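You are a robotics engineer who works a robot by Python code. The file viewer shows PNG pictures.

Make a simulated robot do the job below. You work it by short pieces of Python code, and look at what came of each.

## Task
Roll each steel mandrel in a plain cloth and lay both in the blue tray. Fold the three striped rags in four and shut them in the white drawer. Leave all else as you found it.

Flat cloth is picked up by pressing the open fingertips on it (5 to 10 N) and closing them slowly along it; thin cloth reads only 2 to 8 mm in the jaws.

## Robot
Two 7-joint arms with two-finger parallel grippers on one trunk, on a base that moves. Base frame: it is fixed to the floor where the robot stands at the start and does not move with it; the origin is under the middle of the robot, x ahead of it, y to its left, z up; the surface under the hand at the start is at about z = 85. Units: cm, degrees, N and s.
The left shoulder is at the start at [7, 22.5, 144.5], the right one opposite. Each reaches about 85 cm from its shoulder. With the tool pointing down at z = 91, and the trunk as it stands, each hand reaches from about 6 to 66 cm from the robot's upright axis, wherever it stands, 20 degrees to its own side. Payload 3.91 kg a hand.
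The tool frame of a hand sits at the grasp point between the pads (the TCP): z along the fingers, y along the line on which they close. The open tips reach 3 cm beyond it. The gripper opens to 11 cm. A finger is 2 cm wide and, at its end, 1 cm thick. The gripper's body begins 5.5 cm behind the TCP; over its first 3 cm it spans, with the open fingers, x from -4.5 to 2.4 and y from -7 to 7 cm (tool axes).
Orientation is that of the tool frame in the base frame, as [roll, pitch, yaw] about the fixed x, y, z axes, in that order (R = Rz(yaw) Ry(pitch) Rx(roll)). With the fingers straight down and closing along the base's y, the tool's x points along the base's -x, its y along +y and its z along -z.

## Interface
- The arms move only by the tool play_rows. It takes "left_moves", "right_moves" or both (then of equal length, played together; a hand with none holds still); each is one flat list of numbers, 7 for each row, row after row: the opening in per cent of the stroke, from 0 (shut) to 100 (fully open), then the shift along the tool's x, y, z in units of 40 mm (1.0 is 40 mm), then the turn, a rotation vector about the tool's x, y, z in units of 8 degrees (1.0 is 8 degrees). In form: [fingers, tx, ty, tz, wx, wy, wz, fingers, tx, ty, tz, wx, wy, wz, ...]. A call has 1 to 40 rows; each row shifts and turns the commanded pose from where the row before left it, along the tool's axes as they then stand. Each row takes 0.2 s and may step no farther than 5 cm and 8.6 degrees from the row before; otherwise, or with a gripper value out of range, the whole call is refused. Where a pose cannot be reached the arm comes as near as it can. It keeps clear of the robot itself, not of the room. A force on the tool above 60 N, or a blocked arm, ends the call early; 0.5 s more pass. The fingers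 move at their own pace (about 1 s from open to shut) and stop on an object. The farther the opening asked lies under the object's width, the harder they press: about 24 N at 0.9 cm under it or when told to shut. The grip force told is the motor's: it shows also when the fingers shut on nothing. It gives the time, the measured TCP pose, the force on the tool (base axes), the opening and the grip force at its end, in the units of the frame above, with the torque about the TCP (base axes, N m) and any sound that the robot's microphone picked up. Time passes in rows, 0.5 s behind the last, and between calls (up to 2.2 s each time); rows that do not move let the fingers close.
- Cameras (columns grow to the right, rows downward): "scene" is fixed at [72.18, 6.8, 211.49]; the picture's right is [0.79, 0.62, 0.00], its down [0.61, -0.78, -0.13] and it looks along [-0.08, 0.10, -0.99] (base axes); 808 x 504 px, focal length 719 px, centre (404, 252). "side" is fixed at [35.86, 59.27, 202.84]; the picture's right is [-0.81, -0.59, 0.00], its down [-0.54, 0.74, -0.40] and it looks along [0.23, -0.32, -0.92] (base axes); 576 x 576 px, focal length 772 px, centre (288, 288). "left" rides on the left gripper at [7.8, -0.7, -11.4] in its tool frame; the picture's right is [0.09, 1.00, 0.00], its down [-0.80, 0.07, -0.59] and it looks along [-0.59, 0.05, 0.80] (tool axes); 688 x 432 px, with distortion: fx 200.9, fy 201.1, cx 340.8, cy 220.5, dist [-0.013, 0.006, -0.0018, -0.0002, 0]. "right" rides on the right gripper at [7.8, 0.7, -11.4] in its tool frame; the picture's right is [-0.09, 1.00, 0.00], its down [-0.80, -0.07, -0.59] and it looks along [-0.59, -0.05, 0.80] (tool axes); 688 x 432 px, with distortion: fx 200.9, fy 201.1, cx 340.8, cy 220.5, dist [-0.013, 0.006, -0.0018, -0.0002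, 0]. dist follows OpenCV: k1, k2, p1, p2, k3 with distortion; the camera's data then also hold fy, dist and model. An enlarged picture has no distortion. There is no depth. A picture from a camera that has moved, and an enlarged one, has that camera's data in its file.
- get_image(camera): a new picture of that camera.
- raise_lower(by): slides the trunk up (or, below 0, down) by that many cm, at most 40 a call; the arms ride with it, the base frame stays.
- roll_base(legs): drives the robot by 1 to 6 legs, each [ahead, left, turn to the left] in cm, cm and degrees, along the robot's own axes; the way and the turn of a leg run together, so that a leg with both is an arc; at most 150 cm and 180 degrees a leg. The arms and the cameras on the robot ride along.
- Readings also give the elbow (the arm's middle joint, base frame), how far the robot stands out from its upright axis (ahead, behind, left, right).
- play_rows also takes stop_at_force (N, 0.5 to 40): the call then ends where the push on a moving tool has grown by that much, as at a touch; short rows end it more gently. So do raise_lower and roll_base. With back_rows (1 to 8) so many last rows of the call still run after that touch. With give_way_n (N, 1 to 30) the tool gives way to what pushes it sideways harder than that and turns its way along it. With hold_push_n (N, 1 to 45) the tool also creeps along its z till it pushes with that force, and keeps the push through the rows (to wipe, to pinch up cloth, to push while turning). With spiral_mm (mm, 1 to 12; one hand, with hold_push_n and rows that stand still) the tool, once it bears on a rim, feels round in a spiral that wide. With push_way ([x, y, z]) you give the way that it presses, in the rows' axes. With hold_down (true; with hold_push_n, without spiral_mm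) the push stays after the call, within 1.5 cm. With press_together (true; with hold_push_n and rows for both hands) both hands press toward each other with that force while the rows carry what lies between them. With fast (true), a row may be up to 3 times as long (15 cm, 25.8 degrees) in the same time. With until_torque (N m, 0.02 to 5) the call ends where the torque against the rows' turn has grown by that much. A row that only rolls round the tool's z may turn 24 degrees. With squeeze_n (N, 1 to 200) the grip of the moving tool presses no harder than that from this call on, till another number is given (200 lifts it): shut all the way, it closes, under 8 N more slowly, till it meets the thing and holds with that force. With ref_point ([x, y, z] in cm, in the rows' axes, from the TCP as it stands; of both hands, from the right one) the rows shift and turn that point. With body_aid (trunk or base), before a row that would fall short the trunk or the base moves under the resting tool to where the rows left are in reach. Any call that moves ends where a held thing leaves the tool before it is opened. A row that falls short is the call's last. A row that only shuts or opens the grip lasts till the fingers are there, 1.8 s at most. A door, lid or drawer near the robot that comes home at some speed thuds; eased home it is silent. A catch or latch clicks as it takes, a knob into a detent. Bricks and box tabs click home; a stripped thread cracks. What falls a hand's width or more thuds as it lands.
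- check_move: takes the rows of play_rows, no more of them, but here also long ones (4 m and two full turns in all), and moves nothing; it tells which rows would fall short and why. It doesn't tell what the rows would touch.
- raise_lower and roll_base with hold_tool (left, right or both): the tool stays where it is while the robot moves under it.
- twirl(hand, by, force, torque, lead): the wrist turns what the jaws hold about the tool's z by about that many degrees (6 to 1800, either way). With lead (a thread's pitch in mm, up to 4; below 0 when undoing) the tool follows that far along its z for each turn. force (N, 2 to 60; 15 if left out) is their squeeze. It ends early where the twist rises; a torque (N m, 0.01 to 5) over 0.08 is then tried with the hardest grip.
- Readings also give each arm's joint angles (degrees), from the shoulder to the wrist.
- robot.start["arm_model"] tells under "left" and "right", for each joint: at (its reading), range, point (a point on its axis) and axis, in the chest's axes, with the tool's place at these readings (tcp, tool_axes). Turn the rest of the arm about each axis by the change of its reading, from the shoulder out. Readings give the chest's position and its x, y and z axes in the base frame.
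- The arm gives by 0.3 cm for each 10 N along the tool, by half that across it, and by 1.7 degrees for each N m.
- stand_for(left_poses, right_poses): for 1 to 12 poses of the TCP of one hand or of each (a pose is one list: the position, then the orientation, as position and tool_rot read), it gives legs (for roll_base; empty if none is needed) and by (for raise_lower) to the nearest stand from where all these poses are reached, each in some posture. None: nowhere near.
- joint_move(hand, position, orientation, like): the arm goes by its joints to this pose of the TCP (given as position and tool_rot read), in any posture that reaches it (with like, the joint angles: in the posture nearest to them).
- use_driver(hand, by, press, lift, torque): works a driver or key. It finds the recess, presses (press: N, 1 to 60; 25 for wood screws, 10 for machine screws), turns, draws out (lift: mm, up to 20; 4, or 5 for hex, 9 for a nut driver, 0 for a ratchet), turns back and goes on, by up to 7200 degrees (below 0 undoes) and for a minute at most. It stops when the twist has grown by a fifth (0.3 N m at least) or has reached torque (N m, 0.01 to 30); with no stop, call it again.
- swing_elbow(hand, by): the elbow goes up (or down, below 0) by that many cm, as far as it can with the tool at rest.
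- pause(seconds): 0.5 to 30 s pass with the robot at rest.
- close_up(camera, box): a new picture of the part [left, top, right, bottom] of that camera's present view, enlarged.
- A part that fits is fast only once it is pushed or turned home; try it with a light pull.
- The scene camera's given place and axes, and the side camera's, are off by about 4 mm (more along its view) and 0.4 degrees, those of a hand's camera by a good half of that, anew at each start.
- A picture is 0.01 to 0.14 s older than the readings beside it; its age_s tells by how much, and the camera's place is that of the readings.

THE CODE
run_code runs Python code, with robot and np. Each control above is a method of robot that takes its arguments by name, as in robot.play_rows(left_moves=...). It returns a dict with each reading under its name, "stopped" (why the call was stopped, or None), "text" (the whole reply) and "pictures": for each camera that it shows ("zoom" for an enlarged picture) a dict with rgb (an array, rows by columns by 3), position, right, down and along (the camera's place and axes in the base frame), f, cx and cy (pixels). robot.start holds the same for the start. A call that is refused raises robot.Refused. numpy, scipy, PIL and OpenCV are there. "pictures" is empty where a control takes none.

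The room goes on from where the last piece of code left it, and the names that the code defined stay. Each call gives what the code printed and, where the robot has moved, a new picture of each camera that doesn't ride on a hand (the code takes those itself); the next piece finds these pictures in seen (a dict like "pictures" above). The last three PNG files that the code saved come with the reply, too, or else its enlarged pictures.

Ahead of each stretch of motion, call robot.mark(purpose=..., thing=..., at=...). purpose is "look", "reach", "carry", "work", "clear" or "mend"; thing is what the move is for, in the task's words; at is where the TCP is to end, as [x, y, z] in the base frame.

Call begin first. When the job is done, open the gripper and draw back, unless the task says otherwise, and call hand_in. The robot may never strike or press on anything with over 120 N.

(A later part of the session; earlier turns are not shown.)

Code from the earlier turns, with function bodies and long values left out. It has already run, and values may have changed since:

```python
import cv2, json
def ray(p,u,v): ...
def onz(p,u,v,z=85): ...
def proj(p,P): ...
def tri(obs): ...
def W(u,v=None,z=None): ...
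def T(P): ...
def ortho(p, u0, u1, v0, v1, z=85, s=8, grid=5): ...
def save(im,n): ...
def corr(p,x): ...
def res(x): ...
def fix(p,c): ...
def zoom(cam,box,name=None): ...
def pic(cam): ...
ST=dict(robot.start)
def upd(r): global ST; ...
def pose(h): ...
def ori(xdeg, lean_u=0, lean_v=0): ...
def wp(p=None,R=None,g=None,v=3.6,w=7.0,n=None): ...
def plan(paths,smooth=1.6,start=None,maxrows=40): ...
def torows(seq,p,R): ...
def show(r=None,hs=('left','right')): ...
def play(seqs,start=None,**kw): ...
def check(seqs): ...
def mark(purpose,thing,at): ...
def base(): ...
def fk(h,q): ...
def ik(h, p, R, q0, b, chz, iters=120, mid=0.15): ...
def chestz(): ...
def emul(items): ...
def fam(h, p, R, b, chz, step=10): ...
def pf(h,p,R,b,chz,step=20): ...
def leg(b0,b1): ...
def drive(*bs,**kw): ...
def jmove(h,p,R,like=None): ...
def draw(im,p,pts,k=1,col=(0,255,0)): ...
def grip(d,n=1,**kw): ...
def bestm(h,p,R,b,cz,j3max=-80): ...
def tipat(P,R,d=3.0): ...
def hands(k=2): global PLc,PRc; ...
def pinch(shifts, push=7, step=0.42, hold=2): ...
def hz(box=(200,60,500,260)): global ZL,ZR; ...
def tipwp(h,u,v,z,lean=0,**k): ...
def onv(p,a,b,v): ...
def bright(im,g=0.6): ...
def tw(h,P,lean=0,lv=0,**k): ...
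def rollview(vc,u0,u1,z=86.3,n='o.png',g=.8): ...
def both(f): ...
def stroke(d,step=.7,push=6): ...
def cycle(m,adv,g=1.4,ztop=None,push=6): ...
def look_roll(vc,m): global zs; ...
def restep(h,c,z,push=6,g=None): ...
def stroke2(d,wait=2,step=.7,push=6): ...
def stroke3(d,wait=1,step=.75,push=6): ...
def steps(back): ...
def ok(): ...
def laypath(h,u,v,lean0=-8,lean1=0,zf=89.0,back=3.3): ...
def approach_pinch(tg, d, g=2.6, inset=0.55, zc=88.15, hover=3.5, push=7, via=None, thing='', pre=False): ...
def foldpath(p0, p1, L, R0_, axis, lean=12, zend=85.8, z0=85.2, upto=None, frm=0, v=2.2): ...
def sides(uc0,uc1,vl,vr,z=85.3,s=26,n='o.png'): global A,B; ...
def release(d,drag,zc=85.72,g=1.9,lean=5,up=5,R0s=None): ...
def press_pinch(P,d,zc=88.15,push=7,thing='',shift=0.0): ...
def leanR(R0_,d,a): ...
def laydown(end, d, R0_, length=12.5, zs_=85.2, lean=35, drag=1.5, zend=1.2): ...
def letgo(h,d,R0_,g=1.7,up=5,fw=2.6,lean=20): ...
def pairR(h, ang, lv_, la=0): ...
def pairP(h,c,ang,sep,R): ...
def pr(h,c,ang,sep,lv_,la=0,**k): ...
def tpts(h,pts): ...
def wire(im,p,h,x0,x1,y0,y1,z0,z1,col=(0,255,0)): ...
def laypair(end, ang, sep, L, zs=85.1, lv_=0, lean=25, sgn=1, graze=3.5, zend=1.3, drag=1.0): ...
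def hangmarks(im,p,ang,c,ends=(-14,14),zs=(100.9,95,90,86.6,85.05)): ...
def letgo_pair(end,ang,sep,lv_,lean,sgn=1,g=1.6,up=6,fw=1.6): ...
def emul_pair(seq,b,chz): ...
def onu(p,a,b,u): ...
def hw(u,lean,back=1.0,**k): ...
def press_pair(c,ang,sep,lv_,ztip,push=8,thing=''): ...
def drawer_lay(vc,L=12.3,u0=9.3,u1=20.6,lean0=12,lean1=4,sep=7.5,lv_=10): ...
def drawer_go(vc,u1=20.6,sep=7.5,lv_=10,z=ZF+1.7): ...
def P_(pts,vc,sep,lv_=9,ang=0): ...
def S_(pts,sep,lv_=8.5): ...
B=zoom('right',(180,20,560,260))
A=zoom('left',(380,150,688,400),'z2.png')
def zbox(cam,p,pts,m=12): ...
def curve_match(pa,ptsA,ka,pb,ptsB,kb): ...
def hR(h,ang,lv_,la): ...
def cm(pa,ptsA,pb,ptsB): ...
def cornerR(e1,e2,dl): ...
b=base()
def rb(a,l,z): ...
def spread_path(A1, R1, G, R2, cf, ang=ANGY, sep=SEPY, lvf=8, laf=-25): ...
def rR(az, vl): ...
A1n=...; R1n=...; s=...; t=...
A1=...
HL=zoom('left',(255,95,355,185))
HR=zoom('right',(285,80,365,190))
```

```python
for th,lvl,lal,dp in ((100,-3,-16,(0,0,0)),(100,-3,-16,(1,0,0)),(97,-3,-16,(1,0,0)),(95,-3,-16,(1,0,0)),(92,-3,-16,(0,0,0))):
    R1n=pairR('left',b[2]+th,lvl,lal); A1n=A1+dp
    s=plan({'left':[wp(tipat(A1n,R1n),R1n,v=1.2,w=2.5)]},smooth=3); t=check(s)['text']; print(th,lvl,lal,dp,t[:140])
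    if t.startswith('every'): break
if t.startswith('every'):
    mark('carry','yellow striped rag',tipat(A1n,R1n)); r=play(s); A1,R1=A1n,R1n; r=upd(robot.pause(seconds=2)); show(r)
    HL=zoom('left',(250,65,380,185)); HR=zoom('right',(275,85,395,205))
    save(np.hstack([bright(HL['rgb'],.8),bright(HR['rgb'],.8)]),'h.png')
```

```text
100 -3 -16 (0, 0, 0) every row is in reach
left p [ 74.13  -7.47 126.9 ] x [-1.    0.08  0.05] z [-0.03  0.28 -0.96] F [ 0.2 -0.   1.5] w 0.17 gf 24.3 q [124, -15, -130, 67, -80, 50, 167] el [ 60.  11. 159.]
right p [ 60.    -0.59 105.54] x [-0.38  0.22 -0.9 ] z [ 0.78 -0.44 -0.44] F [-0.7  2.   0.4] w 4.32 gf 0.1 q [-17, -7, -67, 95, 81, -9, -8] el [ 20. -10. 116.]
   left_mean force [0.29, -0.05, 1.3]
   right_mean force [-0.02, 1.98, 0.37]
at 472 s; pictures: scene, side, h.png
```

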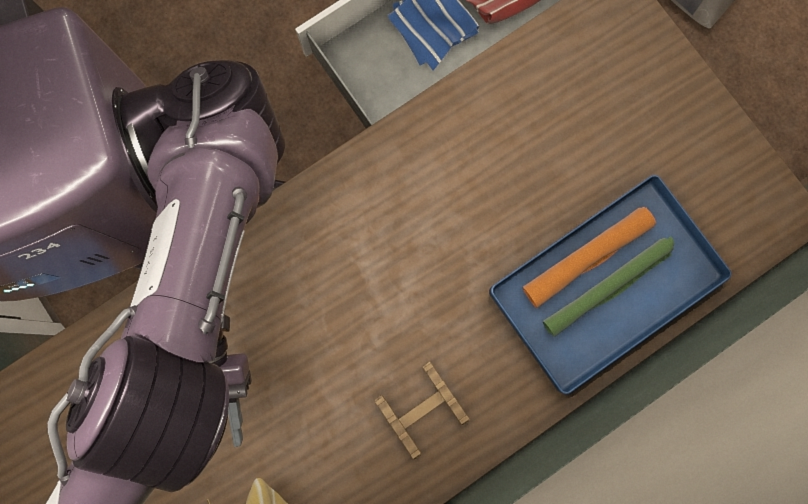

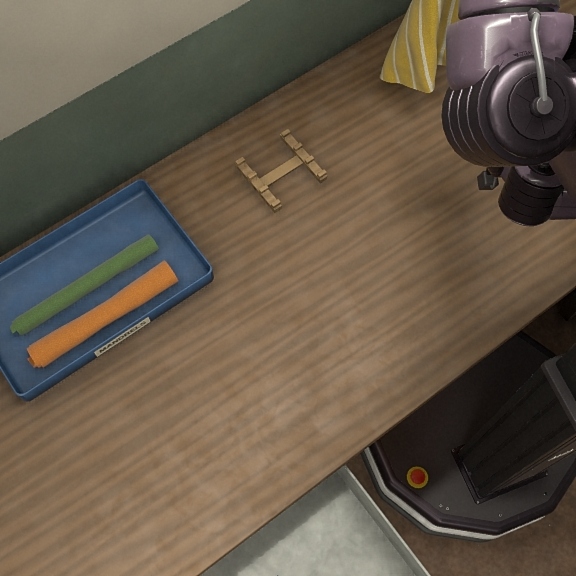

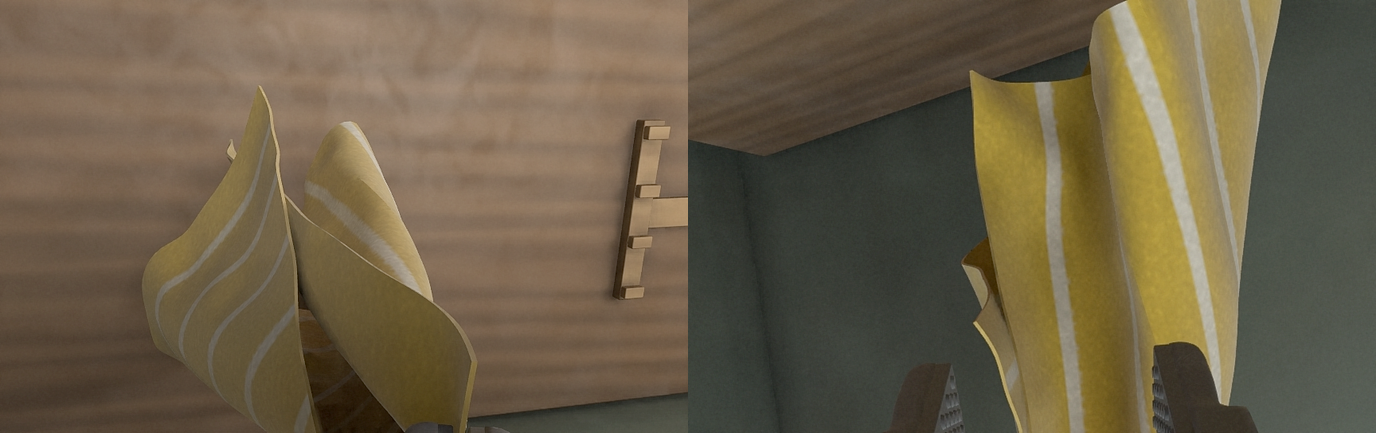

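```python
X,e=tri([(HL,260,87),(HR,287,322)]); Dn=T(X); print(Dn.round(2),e)
print('edge D-A'); cm(HL,[(271,115),(278,150),(283,190),(291,230)],HR,[(287,322),(298,338),(310,360),(318,385),(324,405),(333,432),(345,480)])
print('edge D-C'); cm(HL,[(252,115),(240,145),(225,175),(195,215)],HR,[(287,322),(297,305),(302,290),(292,275),(276,262)])
print('edge A-B'); cm(HL,[(290,200),(310,222),(340,243)],HR,[(285,70),(286,130),(291,190),(303,250),(313,310),(328,370),(338,430)])
HL3=zoom('left',(250,65,380,185)); HR3=zoom('right',(275,85,395,205)); save(np.hstack([bright(HL3['rgb'],.8),bright(HR3['rgb'],.8)]),'h.png')
```

```text
[ 67.67  -7.99 102.24] [0.008686348855520745, 0.008686348855511778]
edge D-A
   [ 68.56  -7.82 103.6 ] 0.0
   [ 69.57  -7.92 105.88] 0.0
   [ 70.61  -8.16 108.02] 0.06
   [ 71.69  -8.4  108.27] 0.47
edge D-C
   [ 68.65  -8.42 101.84] 0.0
   [ 69.74  -9.05 101.54] 0.0
   [ 70.87  -9.84 101.35] 0.0
   [ 72.33 -11.37 101.71] 0.0
edge A-B
   [ 70.99  -8.07 106.22] 0.45
   [ 71.5   -7.82 106.37] 0.95
   [ 71.9   -7.31 106.57] 1.63
at 472 s; pictures: h.png
```

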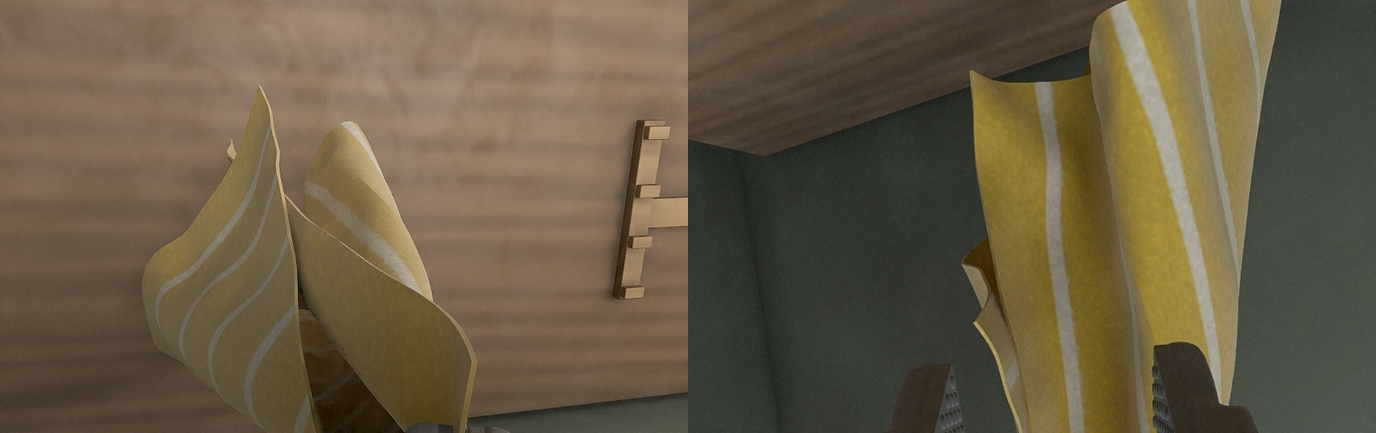

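```python
e1=np.array([.46,.03,.885]); e1/=np.linalg.norm(e1); e2=np.array([.86,-.40,-.3]); e2-=e1*(e1@e2); e2/=np.linalg.norm(e2)
R2=cornerR(e1,e2,0); z=R2.as_matrix()[:,2]; G=Dn+1.7*e1+1.65*e2; print(G.round(2),R2.as_matrix().round(2))
s=plan({'right':[wp(tipat(G-4.5*z,R2),R2,g=2.6,v=2),wp(tipat(G,R2),R2,v=1.1)]}); t=check(s)['text']; print(len(s['right']),t)
if t.startswith('every'):
    mark('reach','yellow striped rag',tipat(G,R2)); r=play(s); show(r)
    HL=zoom('left',(240,40,370,160)); HR=zoom('right',(280,130,400,240))
    save(np.hstack([bright(HL['rgb'],.8),bright(HR['rgb'],.7)]),'h.png')
```

```text
[ 69.8   -8.61 103.07] [[-0.46  0.35  0.82]
 [-0.03  0.91 -0.41]
 [-0.89 -0.21 -0.41]]
9 every row is in reach
left p [ 74.14  -7.5  126.9 ] x [-1.    0.08  0.05] z [-0.03  0.28 -0.96] F [0.2 0.1 0.7] w 0.17 gf 23.9 q [124, -15, -130, 67, -80, 50, 167] el [ 60.  11. 159.]
right p [ 67.38  -7.31 104.27] x [-0.46 -0.03 -0.89] z [ 0.82 -0.4  -0.41] F [-0.9  1.7  0.8] w 2.64 gf 0.1 q [-13, -3, -52, 97, 64, -13, -20] el [ 22. -13. 115.]
   right joints allow a turn about the tool's z of [30.0, -160.0]
at 475 s; pictures: scene, side, h.png
```

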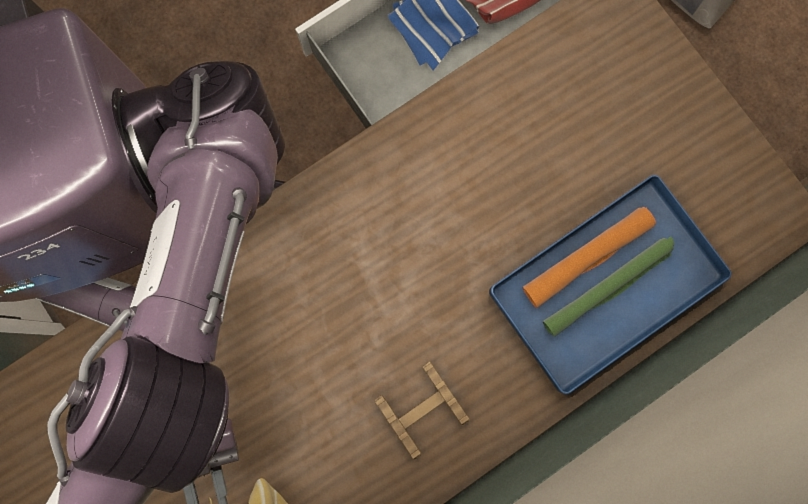

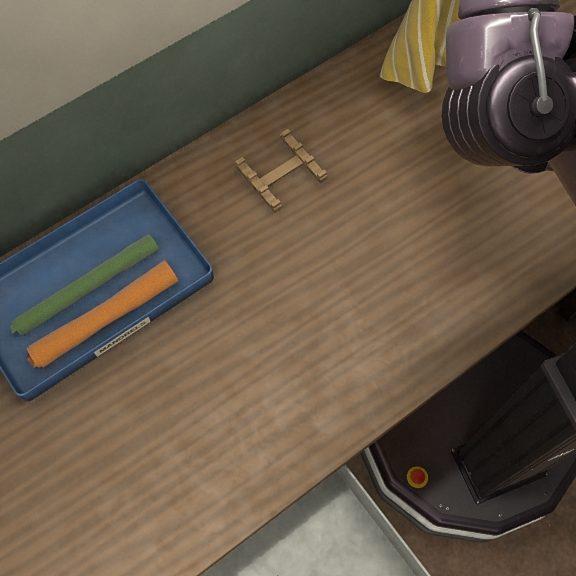

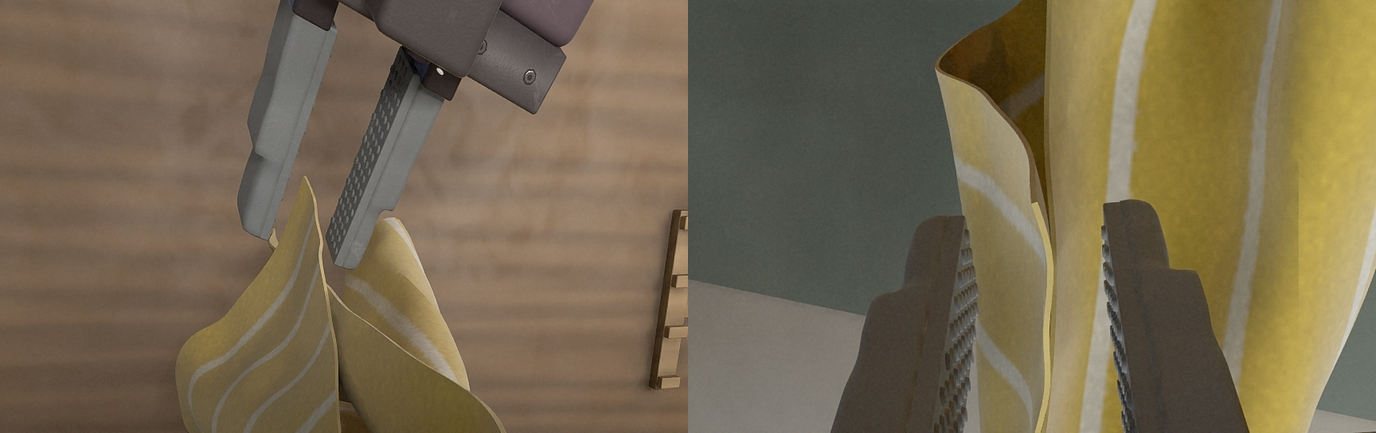

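```python
r=grip({'right':0}); show(r,['right'])
pR,RR=pose('right'); G=pR+3*RR.as_matrix()[:,2]; pL,RL=pose('left'); A1=pL+3*RL.as_matrix()[:,2]
ANGY=-25; CF=rb(47,-1,115.5)
SP=spread_path(A1,RL,G,RR,CF,ang=ANGY,sep=23.0,lvf=4,laf=-24)
s=plan(SP); t=check(s)['text']; print(len(s['left']),t)
if t.startswith('every') and ST['right_gripper_width']>0.03:
    mark('work','yellow striped rag',SP['right'][-1]['p']); r=play(s); show(r); hands(1); hz((230,30,460,240))
```

```text
right p [ 67.41  -7.28 104.31] x [-0.46 -0.03 -0.89] z [ 0.82 -0.41 -0.41] F [-0.2  2.1  0.9] w 0.2 gf 23.8 q [-13, -3, -52, 97, 64, -14, -20] el [ 22. -13. 115.]
   left_mean force [0.32, 0.04, 0.85]
   right_mean force [0.2, 2.06, 0.92]
   right joints allow a turn about the tool's z of [30.0, -160.0]
19 every row is in reach
left p [ 74.54   3.87 118.25] x [ 0.44  0.89 -0.06] z [ 0.34 -0.23 -0.91] F [-0.3 -1.7  1.7] w 0.17 gf 23.7 q [117, 37, -124, 121, -53, -12, 69] el [ 65.  36. 155.]
right p [ 64.63 -17.36 118.21] x [-0.39 -0.92 -0.07] z [ 0.4  -0.1  -0.91] F [0.8 1.3 1.6] w 0.2 gf 24.1 q [-1, 1, -15, 131, -19, -107, -49] el [ 28. -18. 114.]
   left joints allow a turn about the tool's z of [250.0, -110.0]
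   right joints allow a turn about the tool's z of [10.0, -70.0]
at 481 s; pictures: scene, side, l.png, r.png, h.png
```

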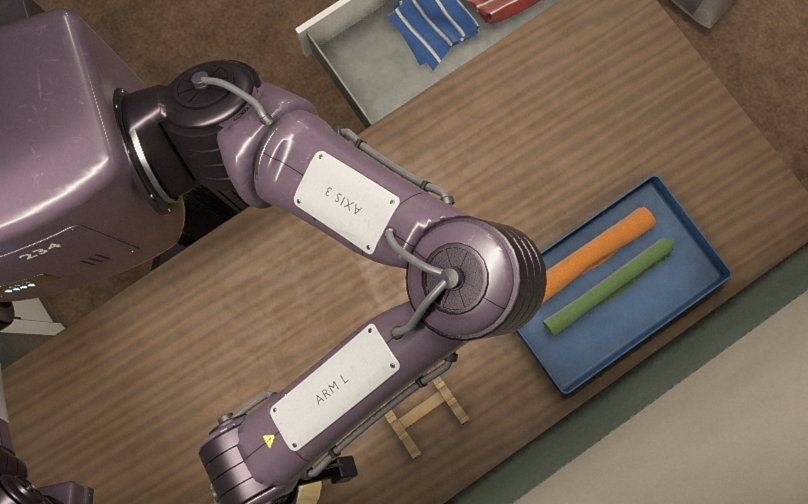

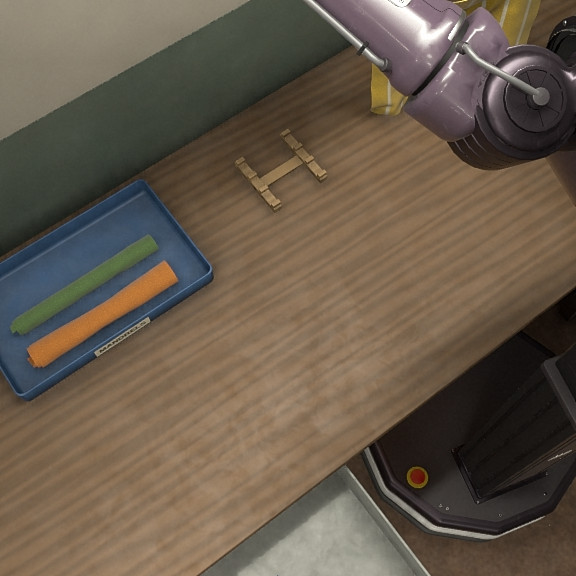

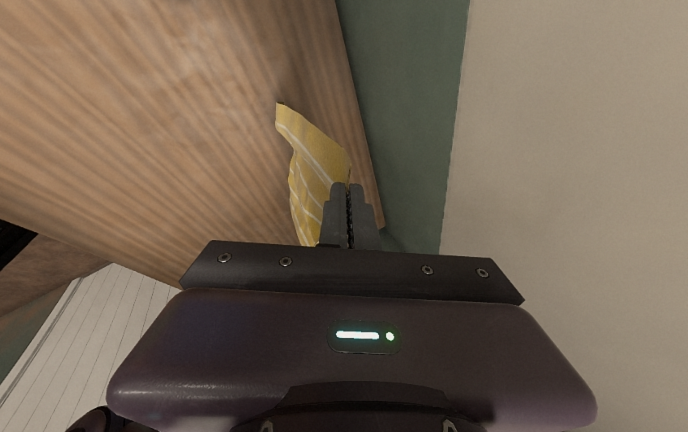

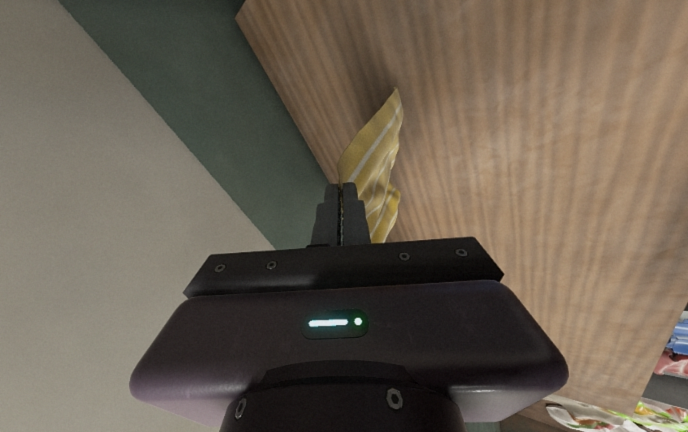

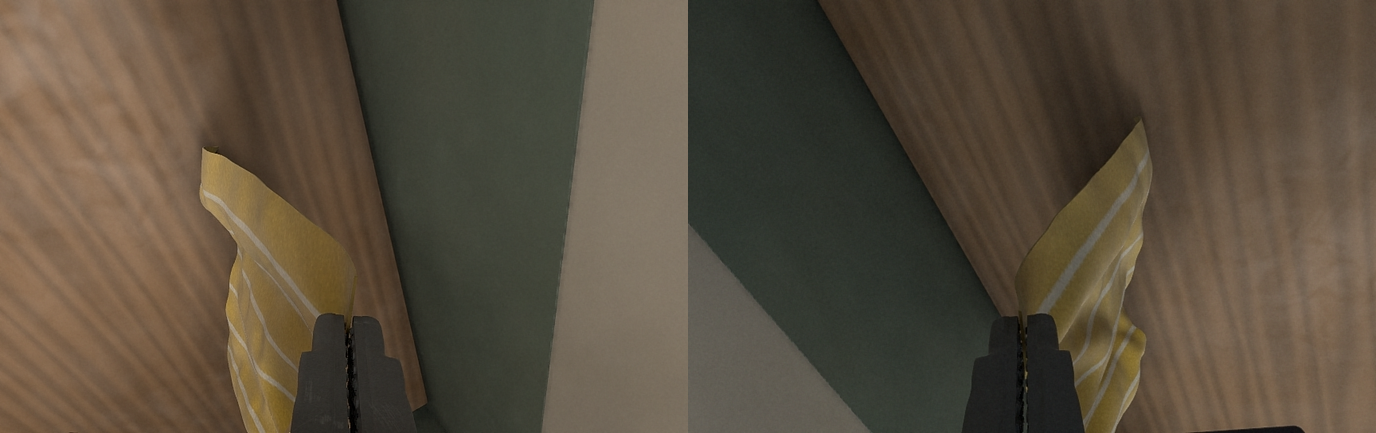

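```python
HL=zoom('left',(255,90,365,200)); HR=zoom('right',(320,75,430,200))
save(np.hstack([bright(HL['rgb'],.6),bright(HR['rgb'],.6)]),'h.png'); HD=zoom('side',(355,50,435,130),'z.png')
```

```text
at 481 s; pictures: h.png, z.png
```

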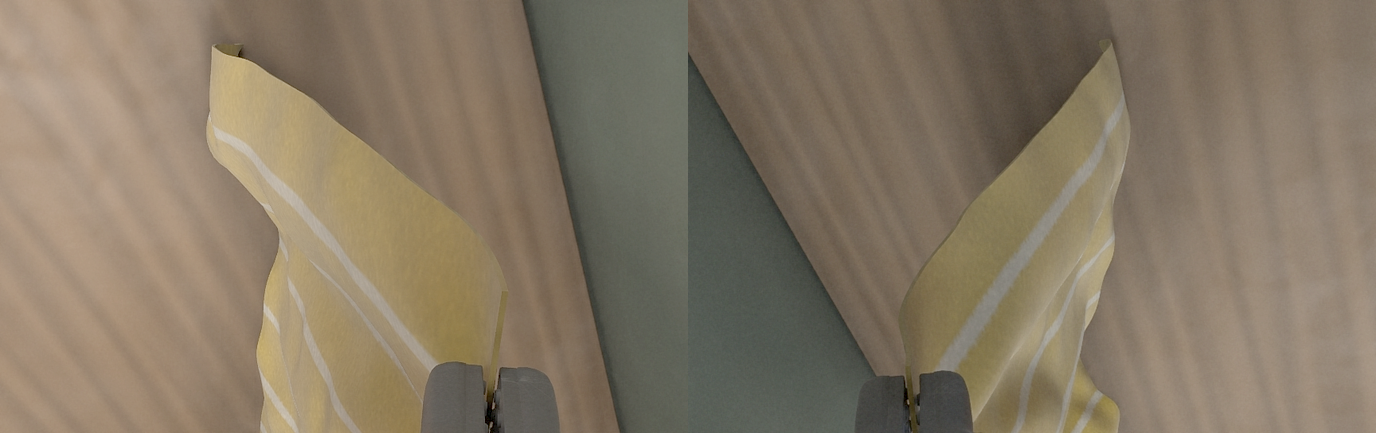

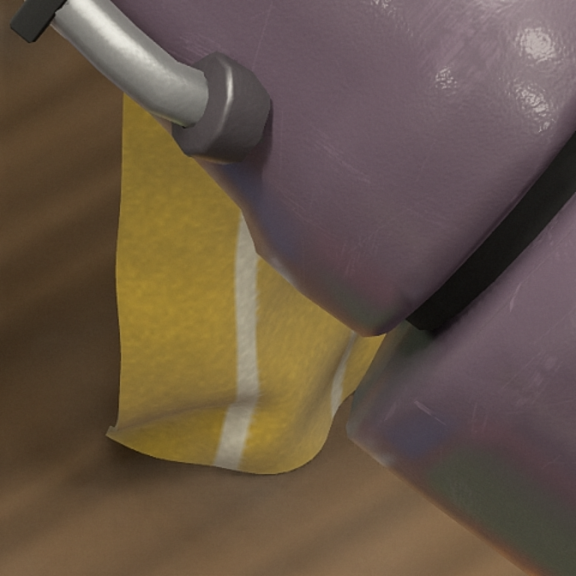

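```python
ANGY=-30; aY=np.radians(ANGY); dY=np.array([np.cos(aY),np.sin(aY),0]); eY=np.array([-np.sin(aY),np.cos(aY),0])
O=np.array([CF[0]+.8,CF[1]-.5,0]); SY=23.3
def Y_(pts,sep=None,off=0): return both(lambda h:[pr(h,O+dY*s_+eY*off+[0,0,z],ANGY,sep or SY,lv,la,v=v) for s_,z,lv,la,v in pts])
down=[(0,113,3,-24,1.6),(-3.6,110.3,3,-24,1.6),(-10,104,2,-22,1.9),(-16.2,98,2,-18,1.9)]
back=[(-13,98,2,-10,1.6),(-7,94.5,1,0,1.6),(-3.8,88.5,0,8,1.5),(-3.3,86.5,0,10,.9)]
s=plan(Y_(down+back)); print(len(s['left']),check(s)['text'][:400])
s=plan(Y_(down)); t=check(s)['text']; print(len(s['left']),t)
def orthoF(p,O,d,s0,s1,t0,t1,z=85.15,k=22,grid=2):
    e=np.array([-d[1],d[0],0]); ss=s1-(np.arange(int((s1-s0)*k))+.5)/k; ts=t1-(np.arange(int((t1-t0)*k))+.5)/k
    Tt,Ss=np.meshgrid(ts,ss); P=np.array([O[0],O[1],z])+Ss[...,None]*d+Tt[...,None]*e; uv=proj(p,W(P)).astype(np.float32)
    im=cv2.remap(p['rgb'],uv[...,0],uv[...,1],cv2.INTER_CUBIC); im=bright(im,.75); ov=im.copy()
    for a in np.arange(np.ceil(s0/grid)*grid,s1,grid): y=int((s1-a)*k); cv2.line(ov,(0,y),(im.shape[1],y),(255,255,255),1)
    for a in np.arange(np.ceil(t0/grid)*grid,t1,grid): x=int((t1-a)*k); cv2.line(ov,(x,0),(x,im.shape[0]),(255,255,255),1)
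    im=cv2.addWeighted(ov,.25,im,.75,0)
    for a in np.arange(np.ceil(s0/grid)*grid,s1,grid): cv2.putText(im,'%g'%a,(2,int((s1-a)*k)+4),0,.4,(0,0,255),1,cv2.LINE_AA)
    for a in np.arange(np.ceil(t0/grid)*grid,t1,grid): cv2.putText(im,'%g'%a,(int((t1-a)*k)-8,12),0,.4,(0,0,255),1,cv2.LINE_AA)
    return im
def yview(s0=-22,s1=4,z=85.15,k=28):
    global A,B
    A=zoom('left',(120,0,600,290)); B=zoom('right',(88,0,568,290))
    save(np.hstack([orthoF(A,O,dY,s0,s1,-2,18,z,k),orthoF(B,O,dY,s0,s1,-18,2,z,k)]),'o.png'); save(bright(np.hstack([A['rgb'],B['rgb']]),.75),'h.png')
if t.startswith('every'):
    mark('work','yellow striped rag',Y_(back)['right'][-1]['p']); r=play(s); show(r); yview()
```

```text
30 every row is in reach
16 every row is in reach
left p [ 62.58  10.92 100.78] x [ 0.51  0.86 -0.03] z [ 0.25 -0.19 -0.95] F [0.8 1.3 2.4] w 0.17 gf 23.3 q [81, 49, -125, 125, -41, -41, 46] el [ 64.  41. 140.]
right p [ 50.92  -9.58 100.78] x [-0.5  -0.87 -0.03] z [ 0.29 -0.13 -0.95] F [0.  0.3 0.8] w 0.2 gf 24.3 q [-3, 38, -54, 127, -20, -87, 6] el [ 22. -34. 120.]
   left joints allow a turn about the tool's z of [230.0, -140.0]
   right joints allow a turn about the tool's z of [230.0, -220.0]
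at 485 s; pictures: scene, side, o.png, h.png
```

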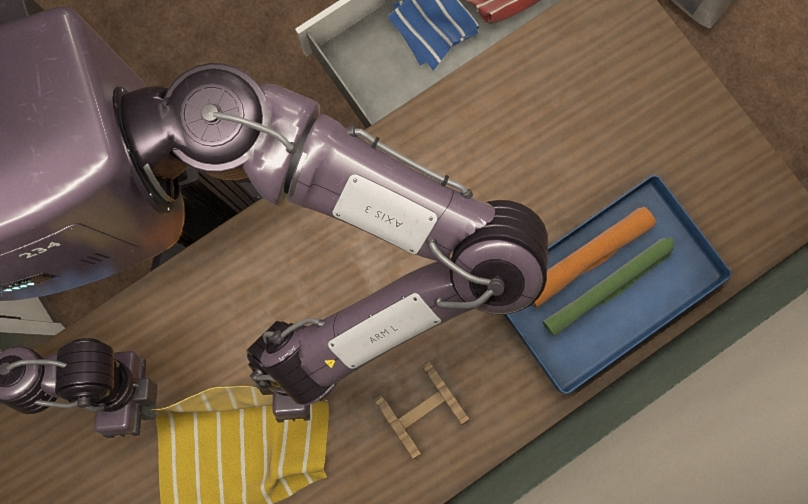

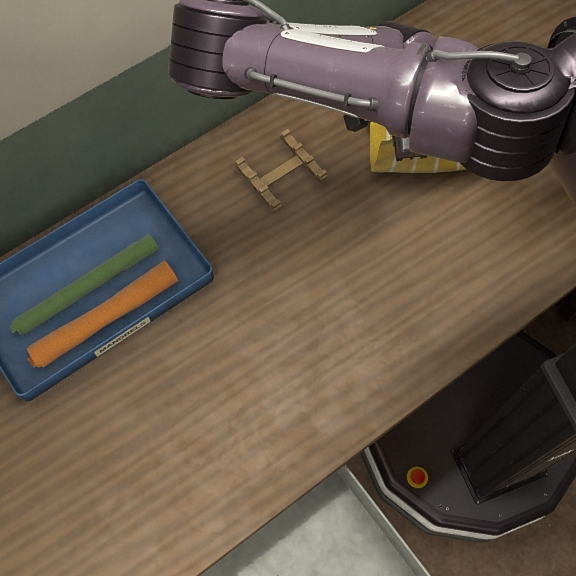

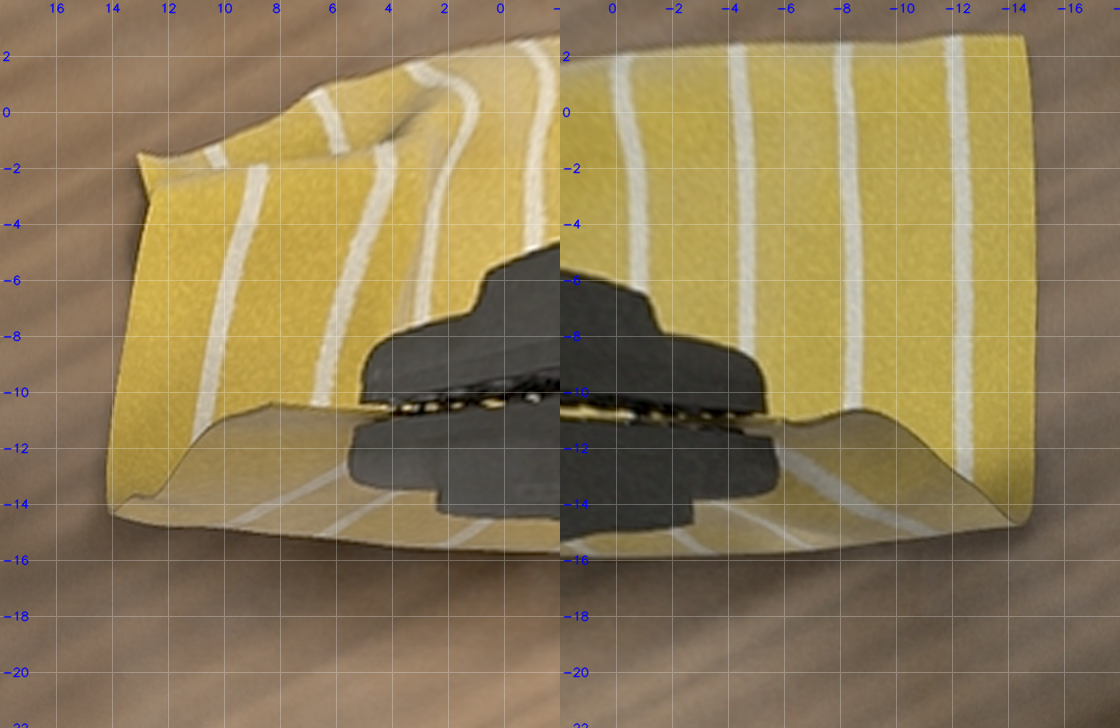

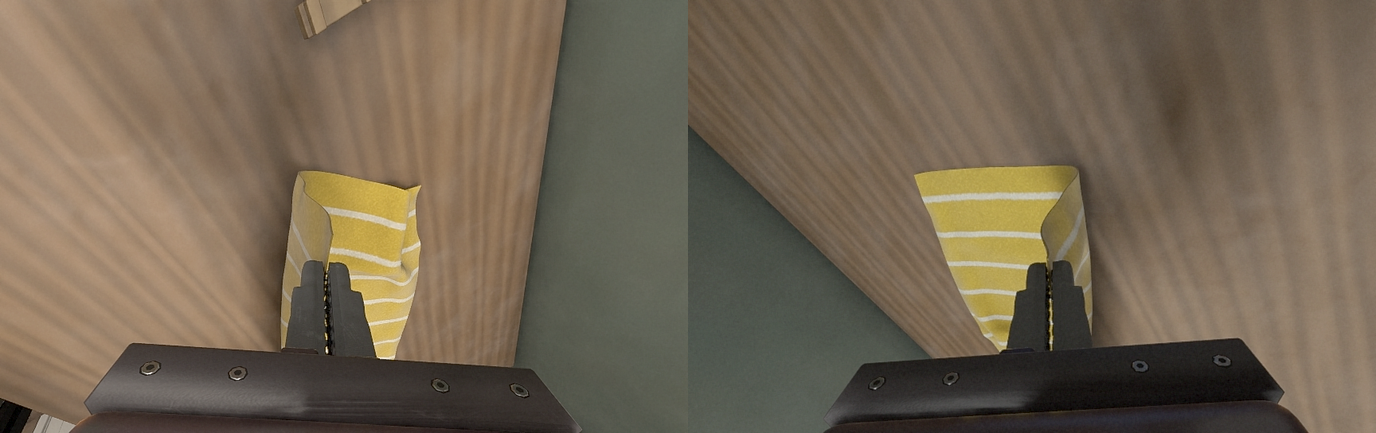

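```python
S=zoom('scene',(230,430,350,504)); A2_=zoom('left',(365,110,435,235)); save(bright(S['rgb'],.8),'z.png'); save(bright(A2_['rgb'],.75),'l.png')
for ds in (5,8):
    print(check(plan(Y_([(-16.2-ds,98.5,2,-14,1.6)])))['text'][:200])
```

```text
every row is in reach
every row is in reach
at 485 s; pictures: scene, side, z.png, l.png
```

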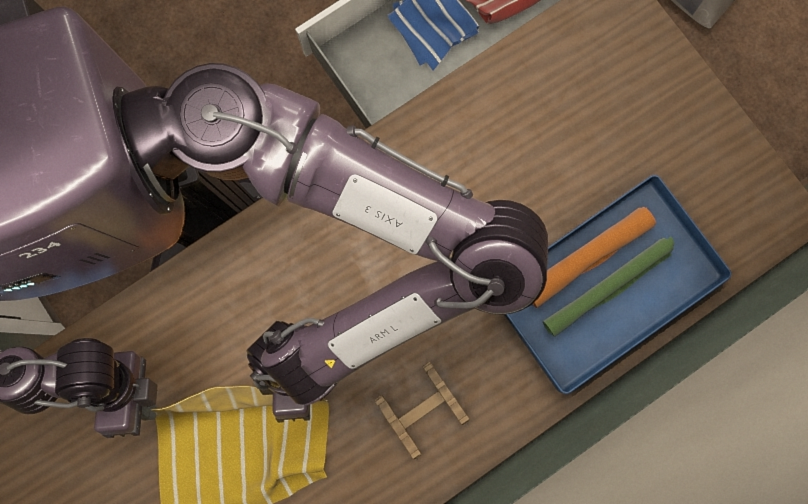

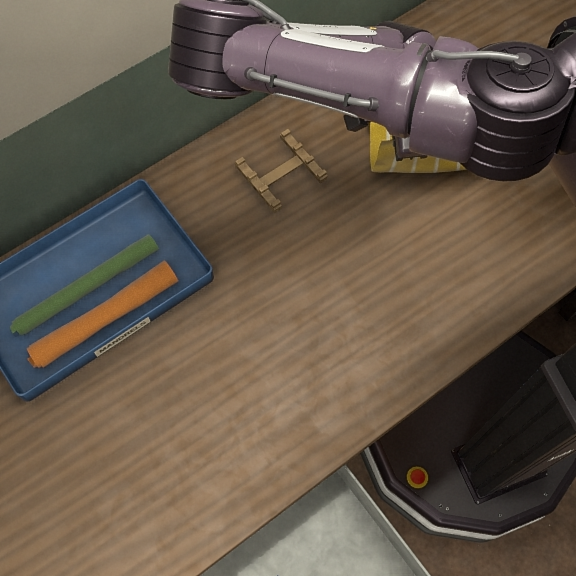

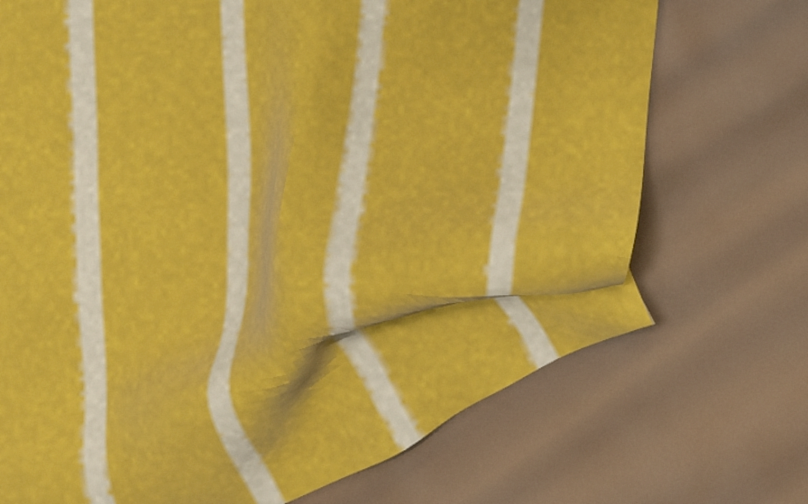

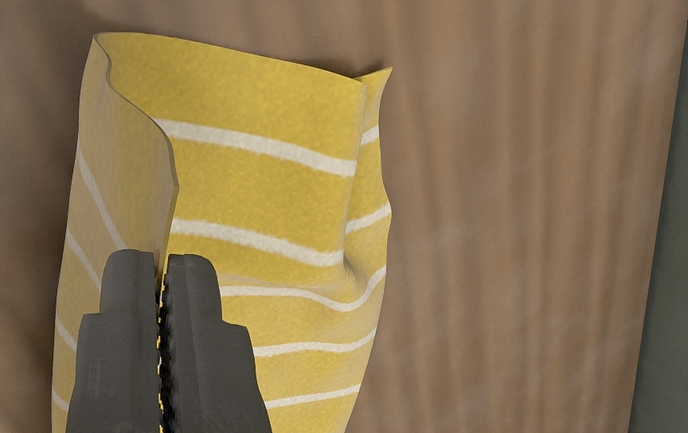

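```python
s=plan(Y_([(-19,101,2,-16,1.5),(-24,101,2,-14,1.5)])); t=check(s)['text']; print(t)
if t.startswith('every'):
    mark('mend','yellow striped rag',Y_([(-24,101,2,-14,1.5)])['right'][-1]['p']); r=play(s); show(r); yview(-26,4,k=26)
    S=zoom('scene',(140,350,350,504)); save(orthoF(S,O,dY,-26,4,-18,18,k=26),'z.png')
```

```text
every row is in reach
left p [ 55.98  14.74 103.92] x [ 0.51  0.86 -0.04] z [ 0.19 -0.15 -0.97] F [ 0.9 -0.2  0.6] w 0.17 gf 24.2 q [80, 57, -124, 138, -51, -44, 52] el [ 62.  45. 140.]
right p [ 44.24  -5.64 103.9 ] x [-0.49 -0.87 -0.03] z [ 0.23 -0.09 -0.97] F [1.6 0.2 0.1] w 0.2 gf 23.9 q [-5, 39, -62, 136, -21, -94, 13] el [ 21. -34. 120.]
   left joints allow a turn about the tool's z of [230.0, -120.0]
   right joints allow a turn about the tool's z of [190.0, -10.0]
at 487 s; pictures: scene, side, o.png, h.png, z.png
```

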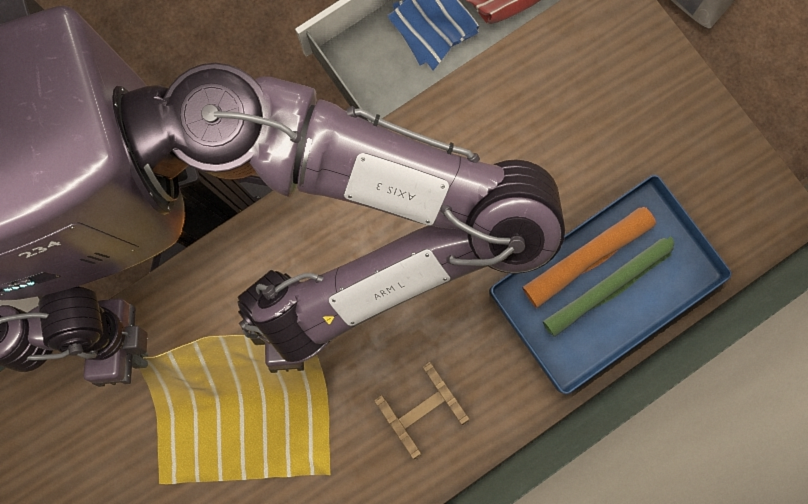

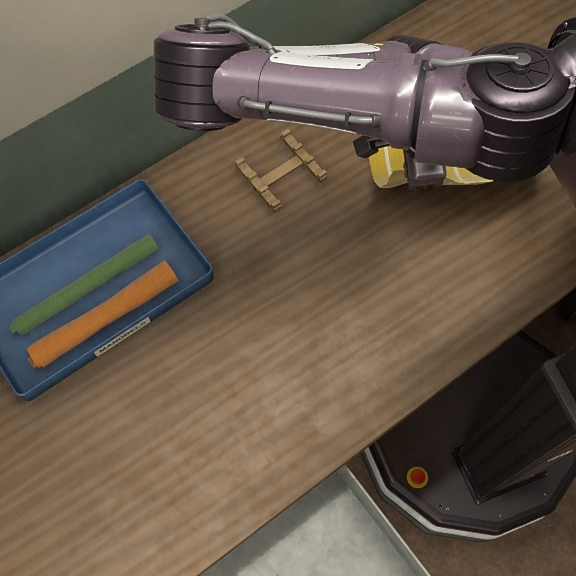

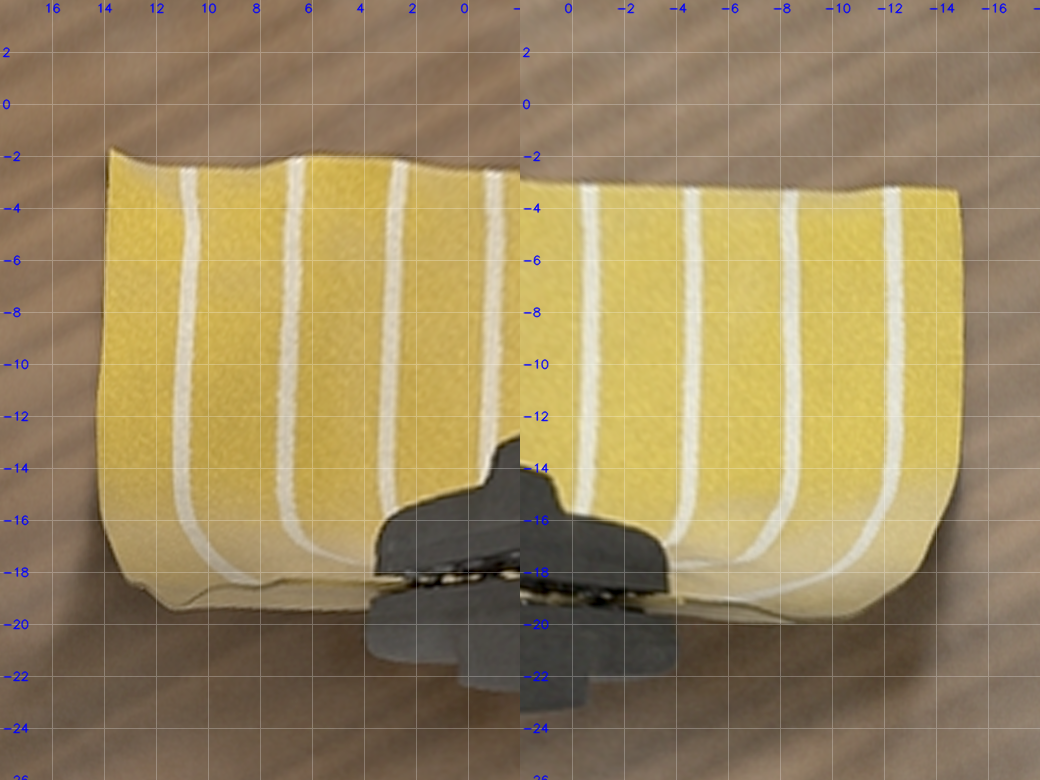

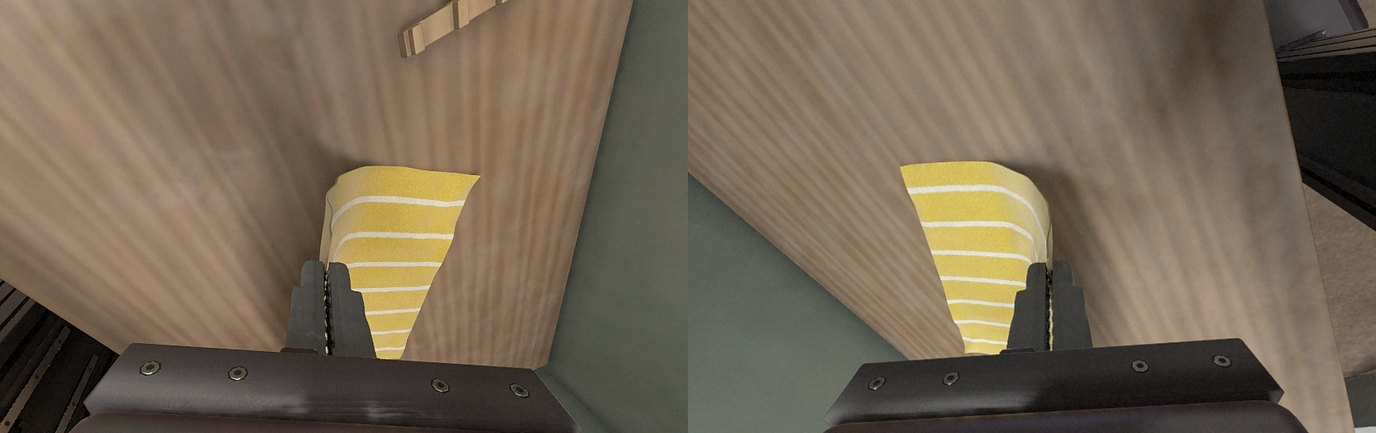

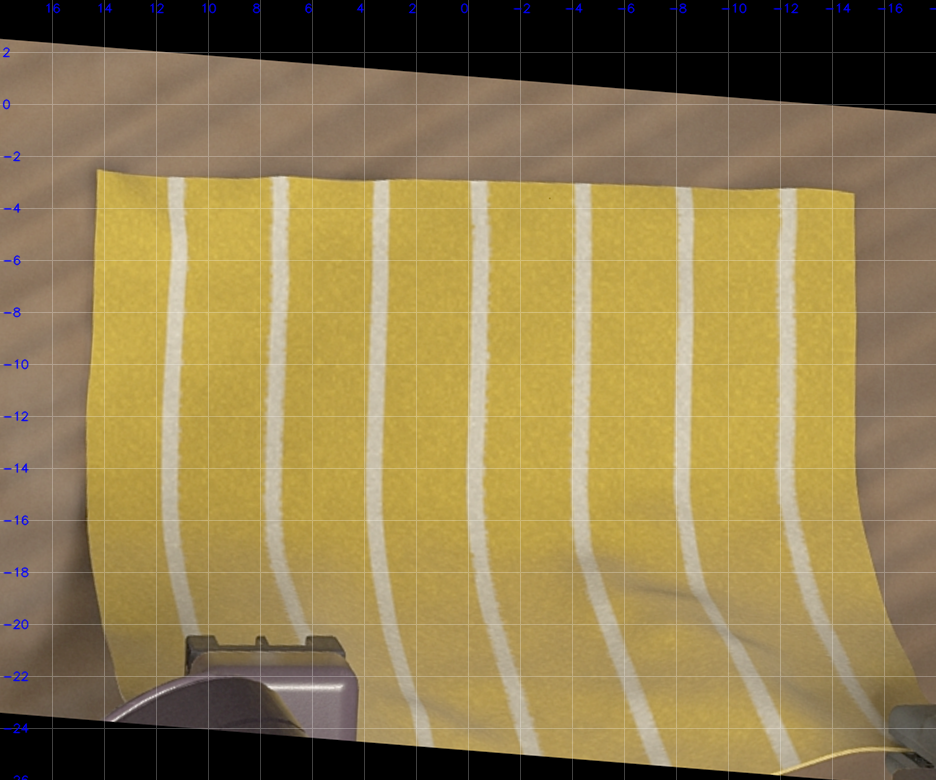

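```python
def Y2(pts,sep=24.3,off=-.55,da=-1.5): return both(lambda h:[pr(h,O+dY*s_+eY*off+[0,0,z],ANGY+da,sep,lv,la,v=v) for s_,z,lv,la,v in pts])
back=[(-18.5,99.3,1,-10,1.7),(-11,96.3,1,0,1.7),(-5.8,90.8,0,8,1.6),(-4.7,88,0,10,1.0)]
s=plan(Y2(back)); t=check(s)['text']; print(len(s['left']),t)
if t.startswith('every'):
    mark('work','yellow striped rag',Y2([(-4.7,86.4,0,10,1)])['right'][-1]['p']); r=play(s); show(r); yview(-22,2,k=30)
    S=zoom('scene',(140,350,350,504)); save(orthoF(S,O,dY,-22,2,-18,18,k=26),'z.png')
```

```text
19 every row is in reach
left p [74.1   4.07 90.98] x [ 0.52  0.85 -0.  ] z [-0.15  0.09 -0.99] F [ 0.1 -0.5  1.8] w 0.17 gf 24.1 q [71, 12, -116, 59, -63, 4, 35] el [ 67.  22. 134.]
right p [ 61.25 -16.55  90.91] x [-0.52 -0.85 -0.  ] z [-0.15  0.09 -0.98] F [-0.3  0.3  0.1] w 0.2 gf 24.0 q [-2, -5, -6, 87, -16, -94, -51] el [ 28. -15. 114.]
   left joints allow a turn about the tool's z of [220.0, -160.0]
   right joints allow a turn about the tool's z of [50.0, -170.0]
at 492 s; pictures: scene, side, o.png, h.png, z.png
```

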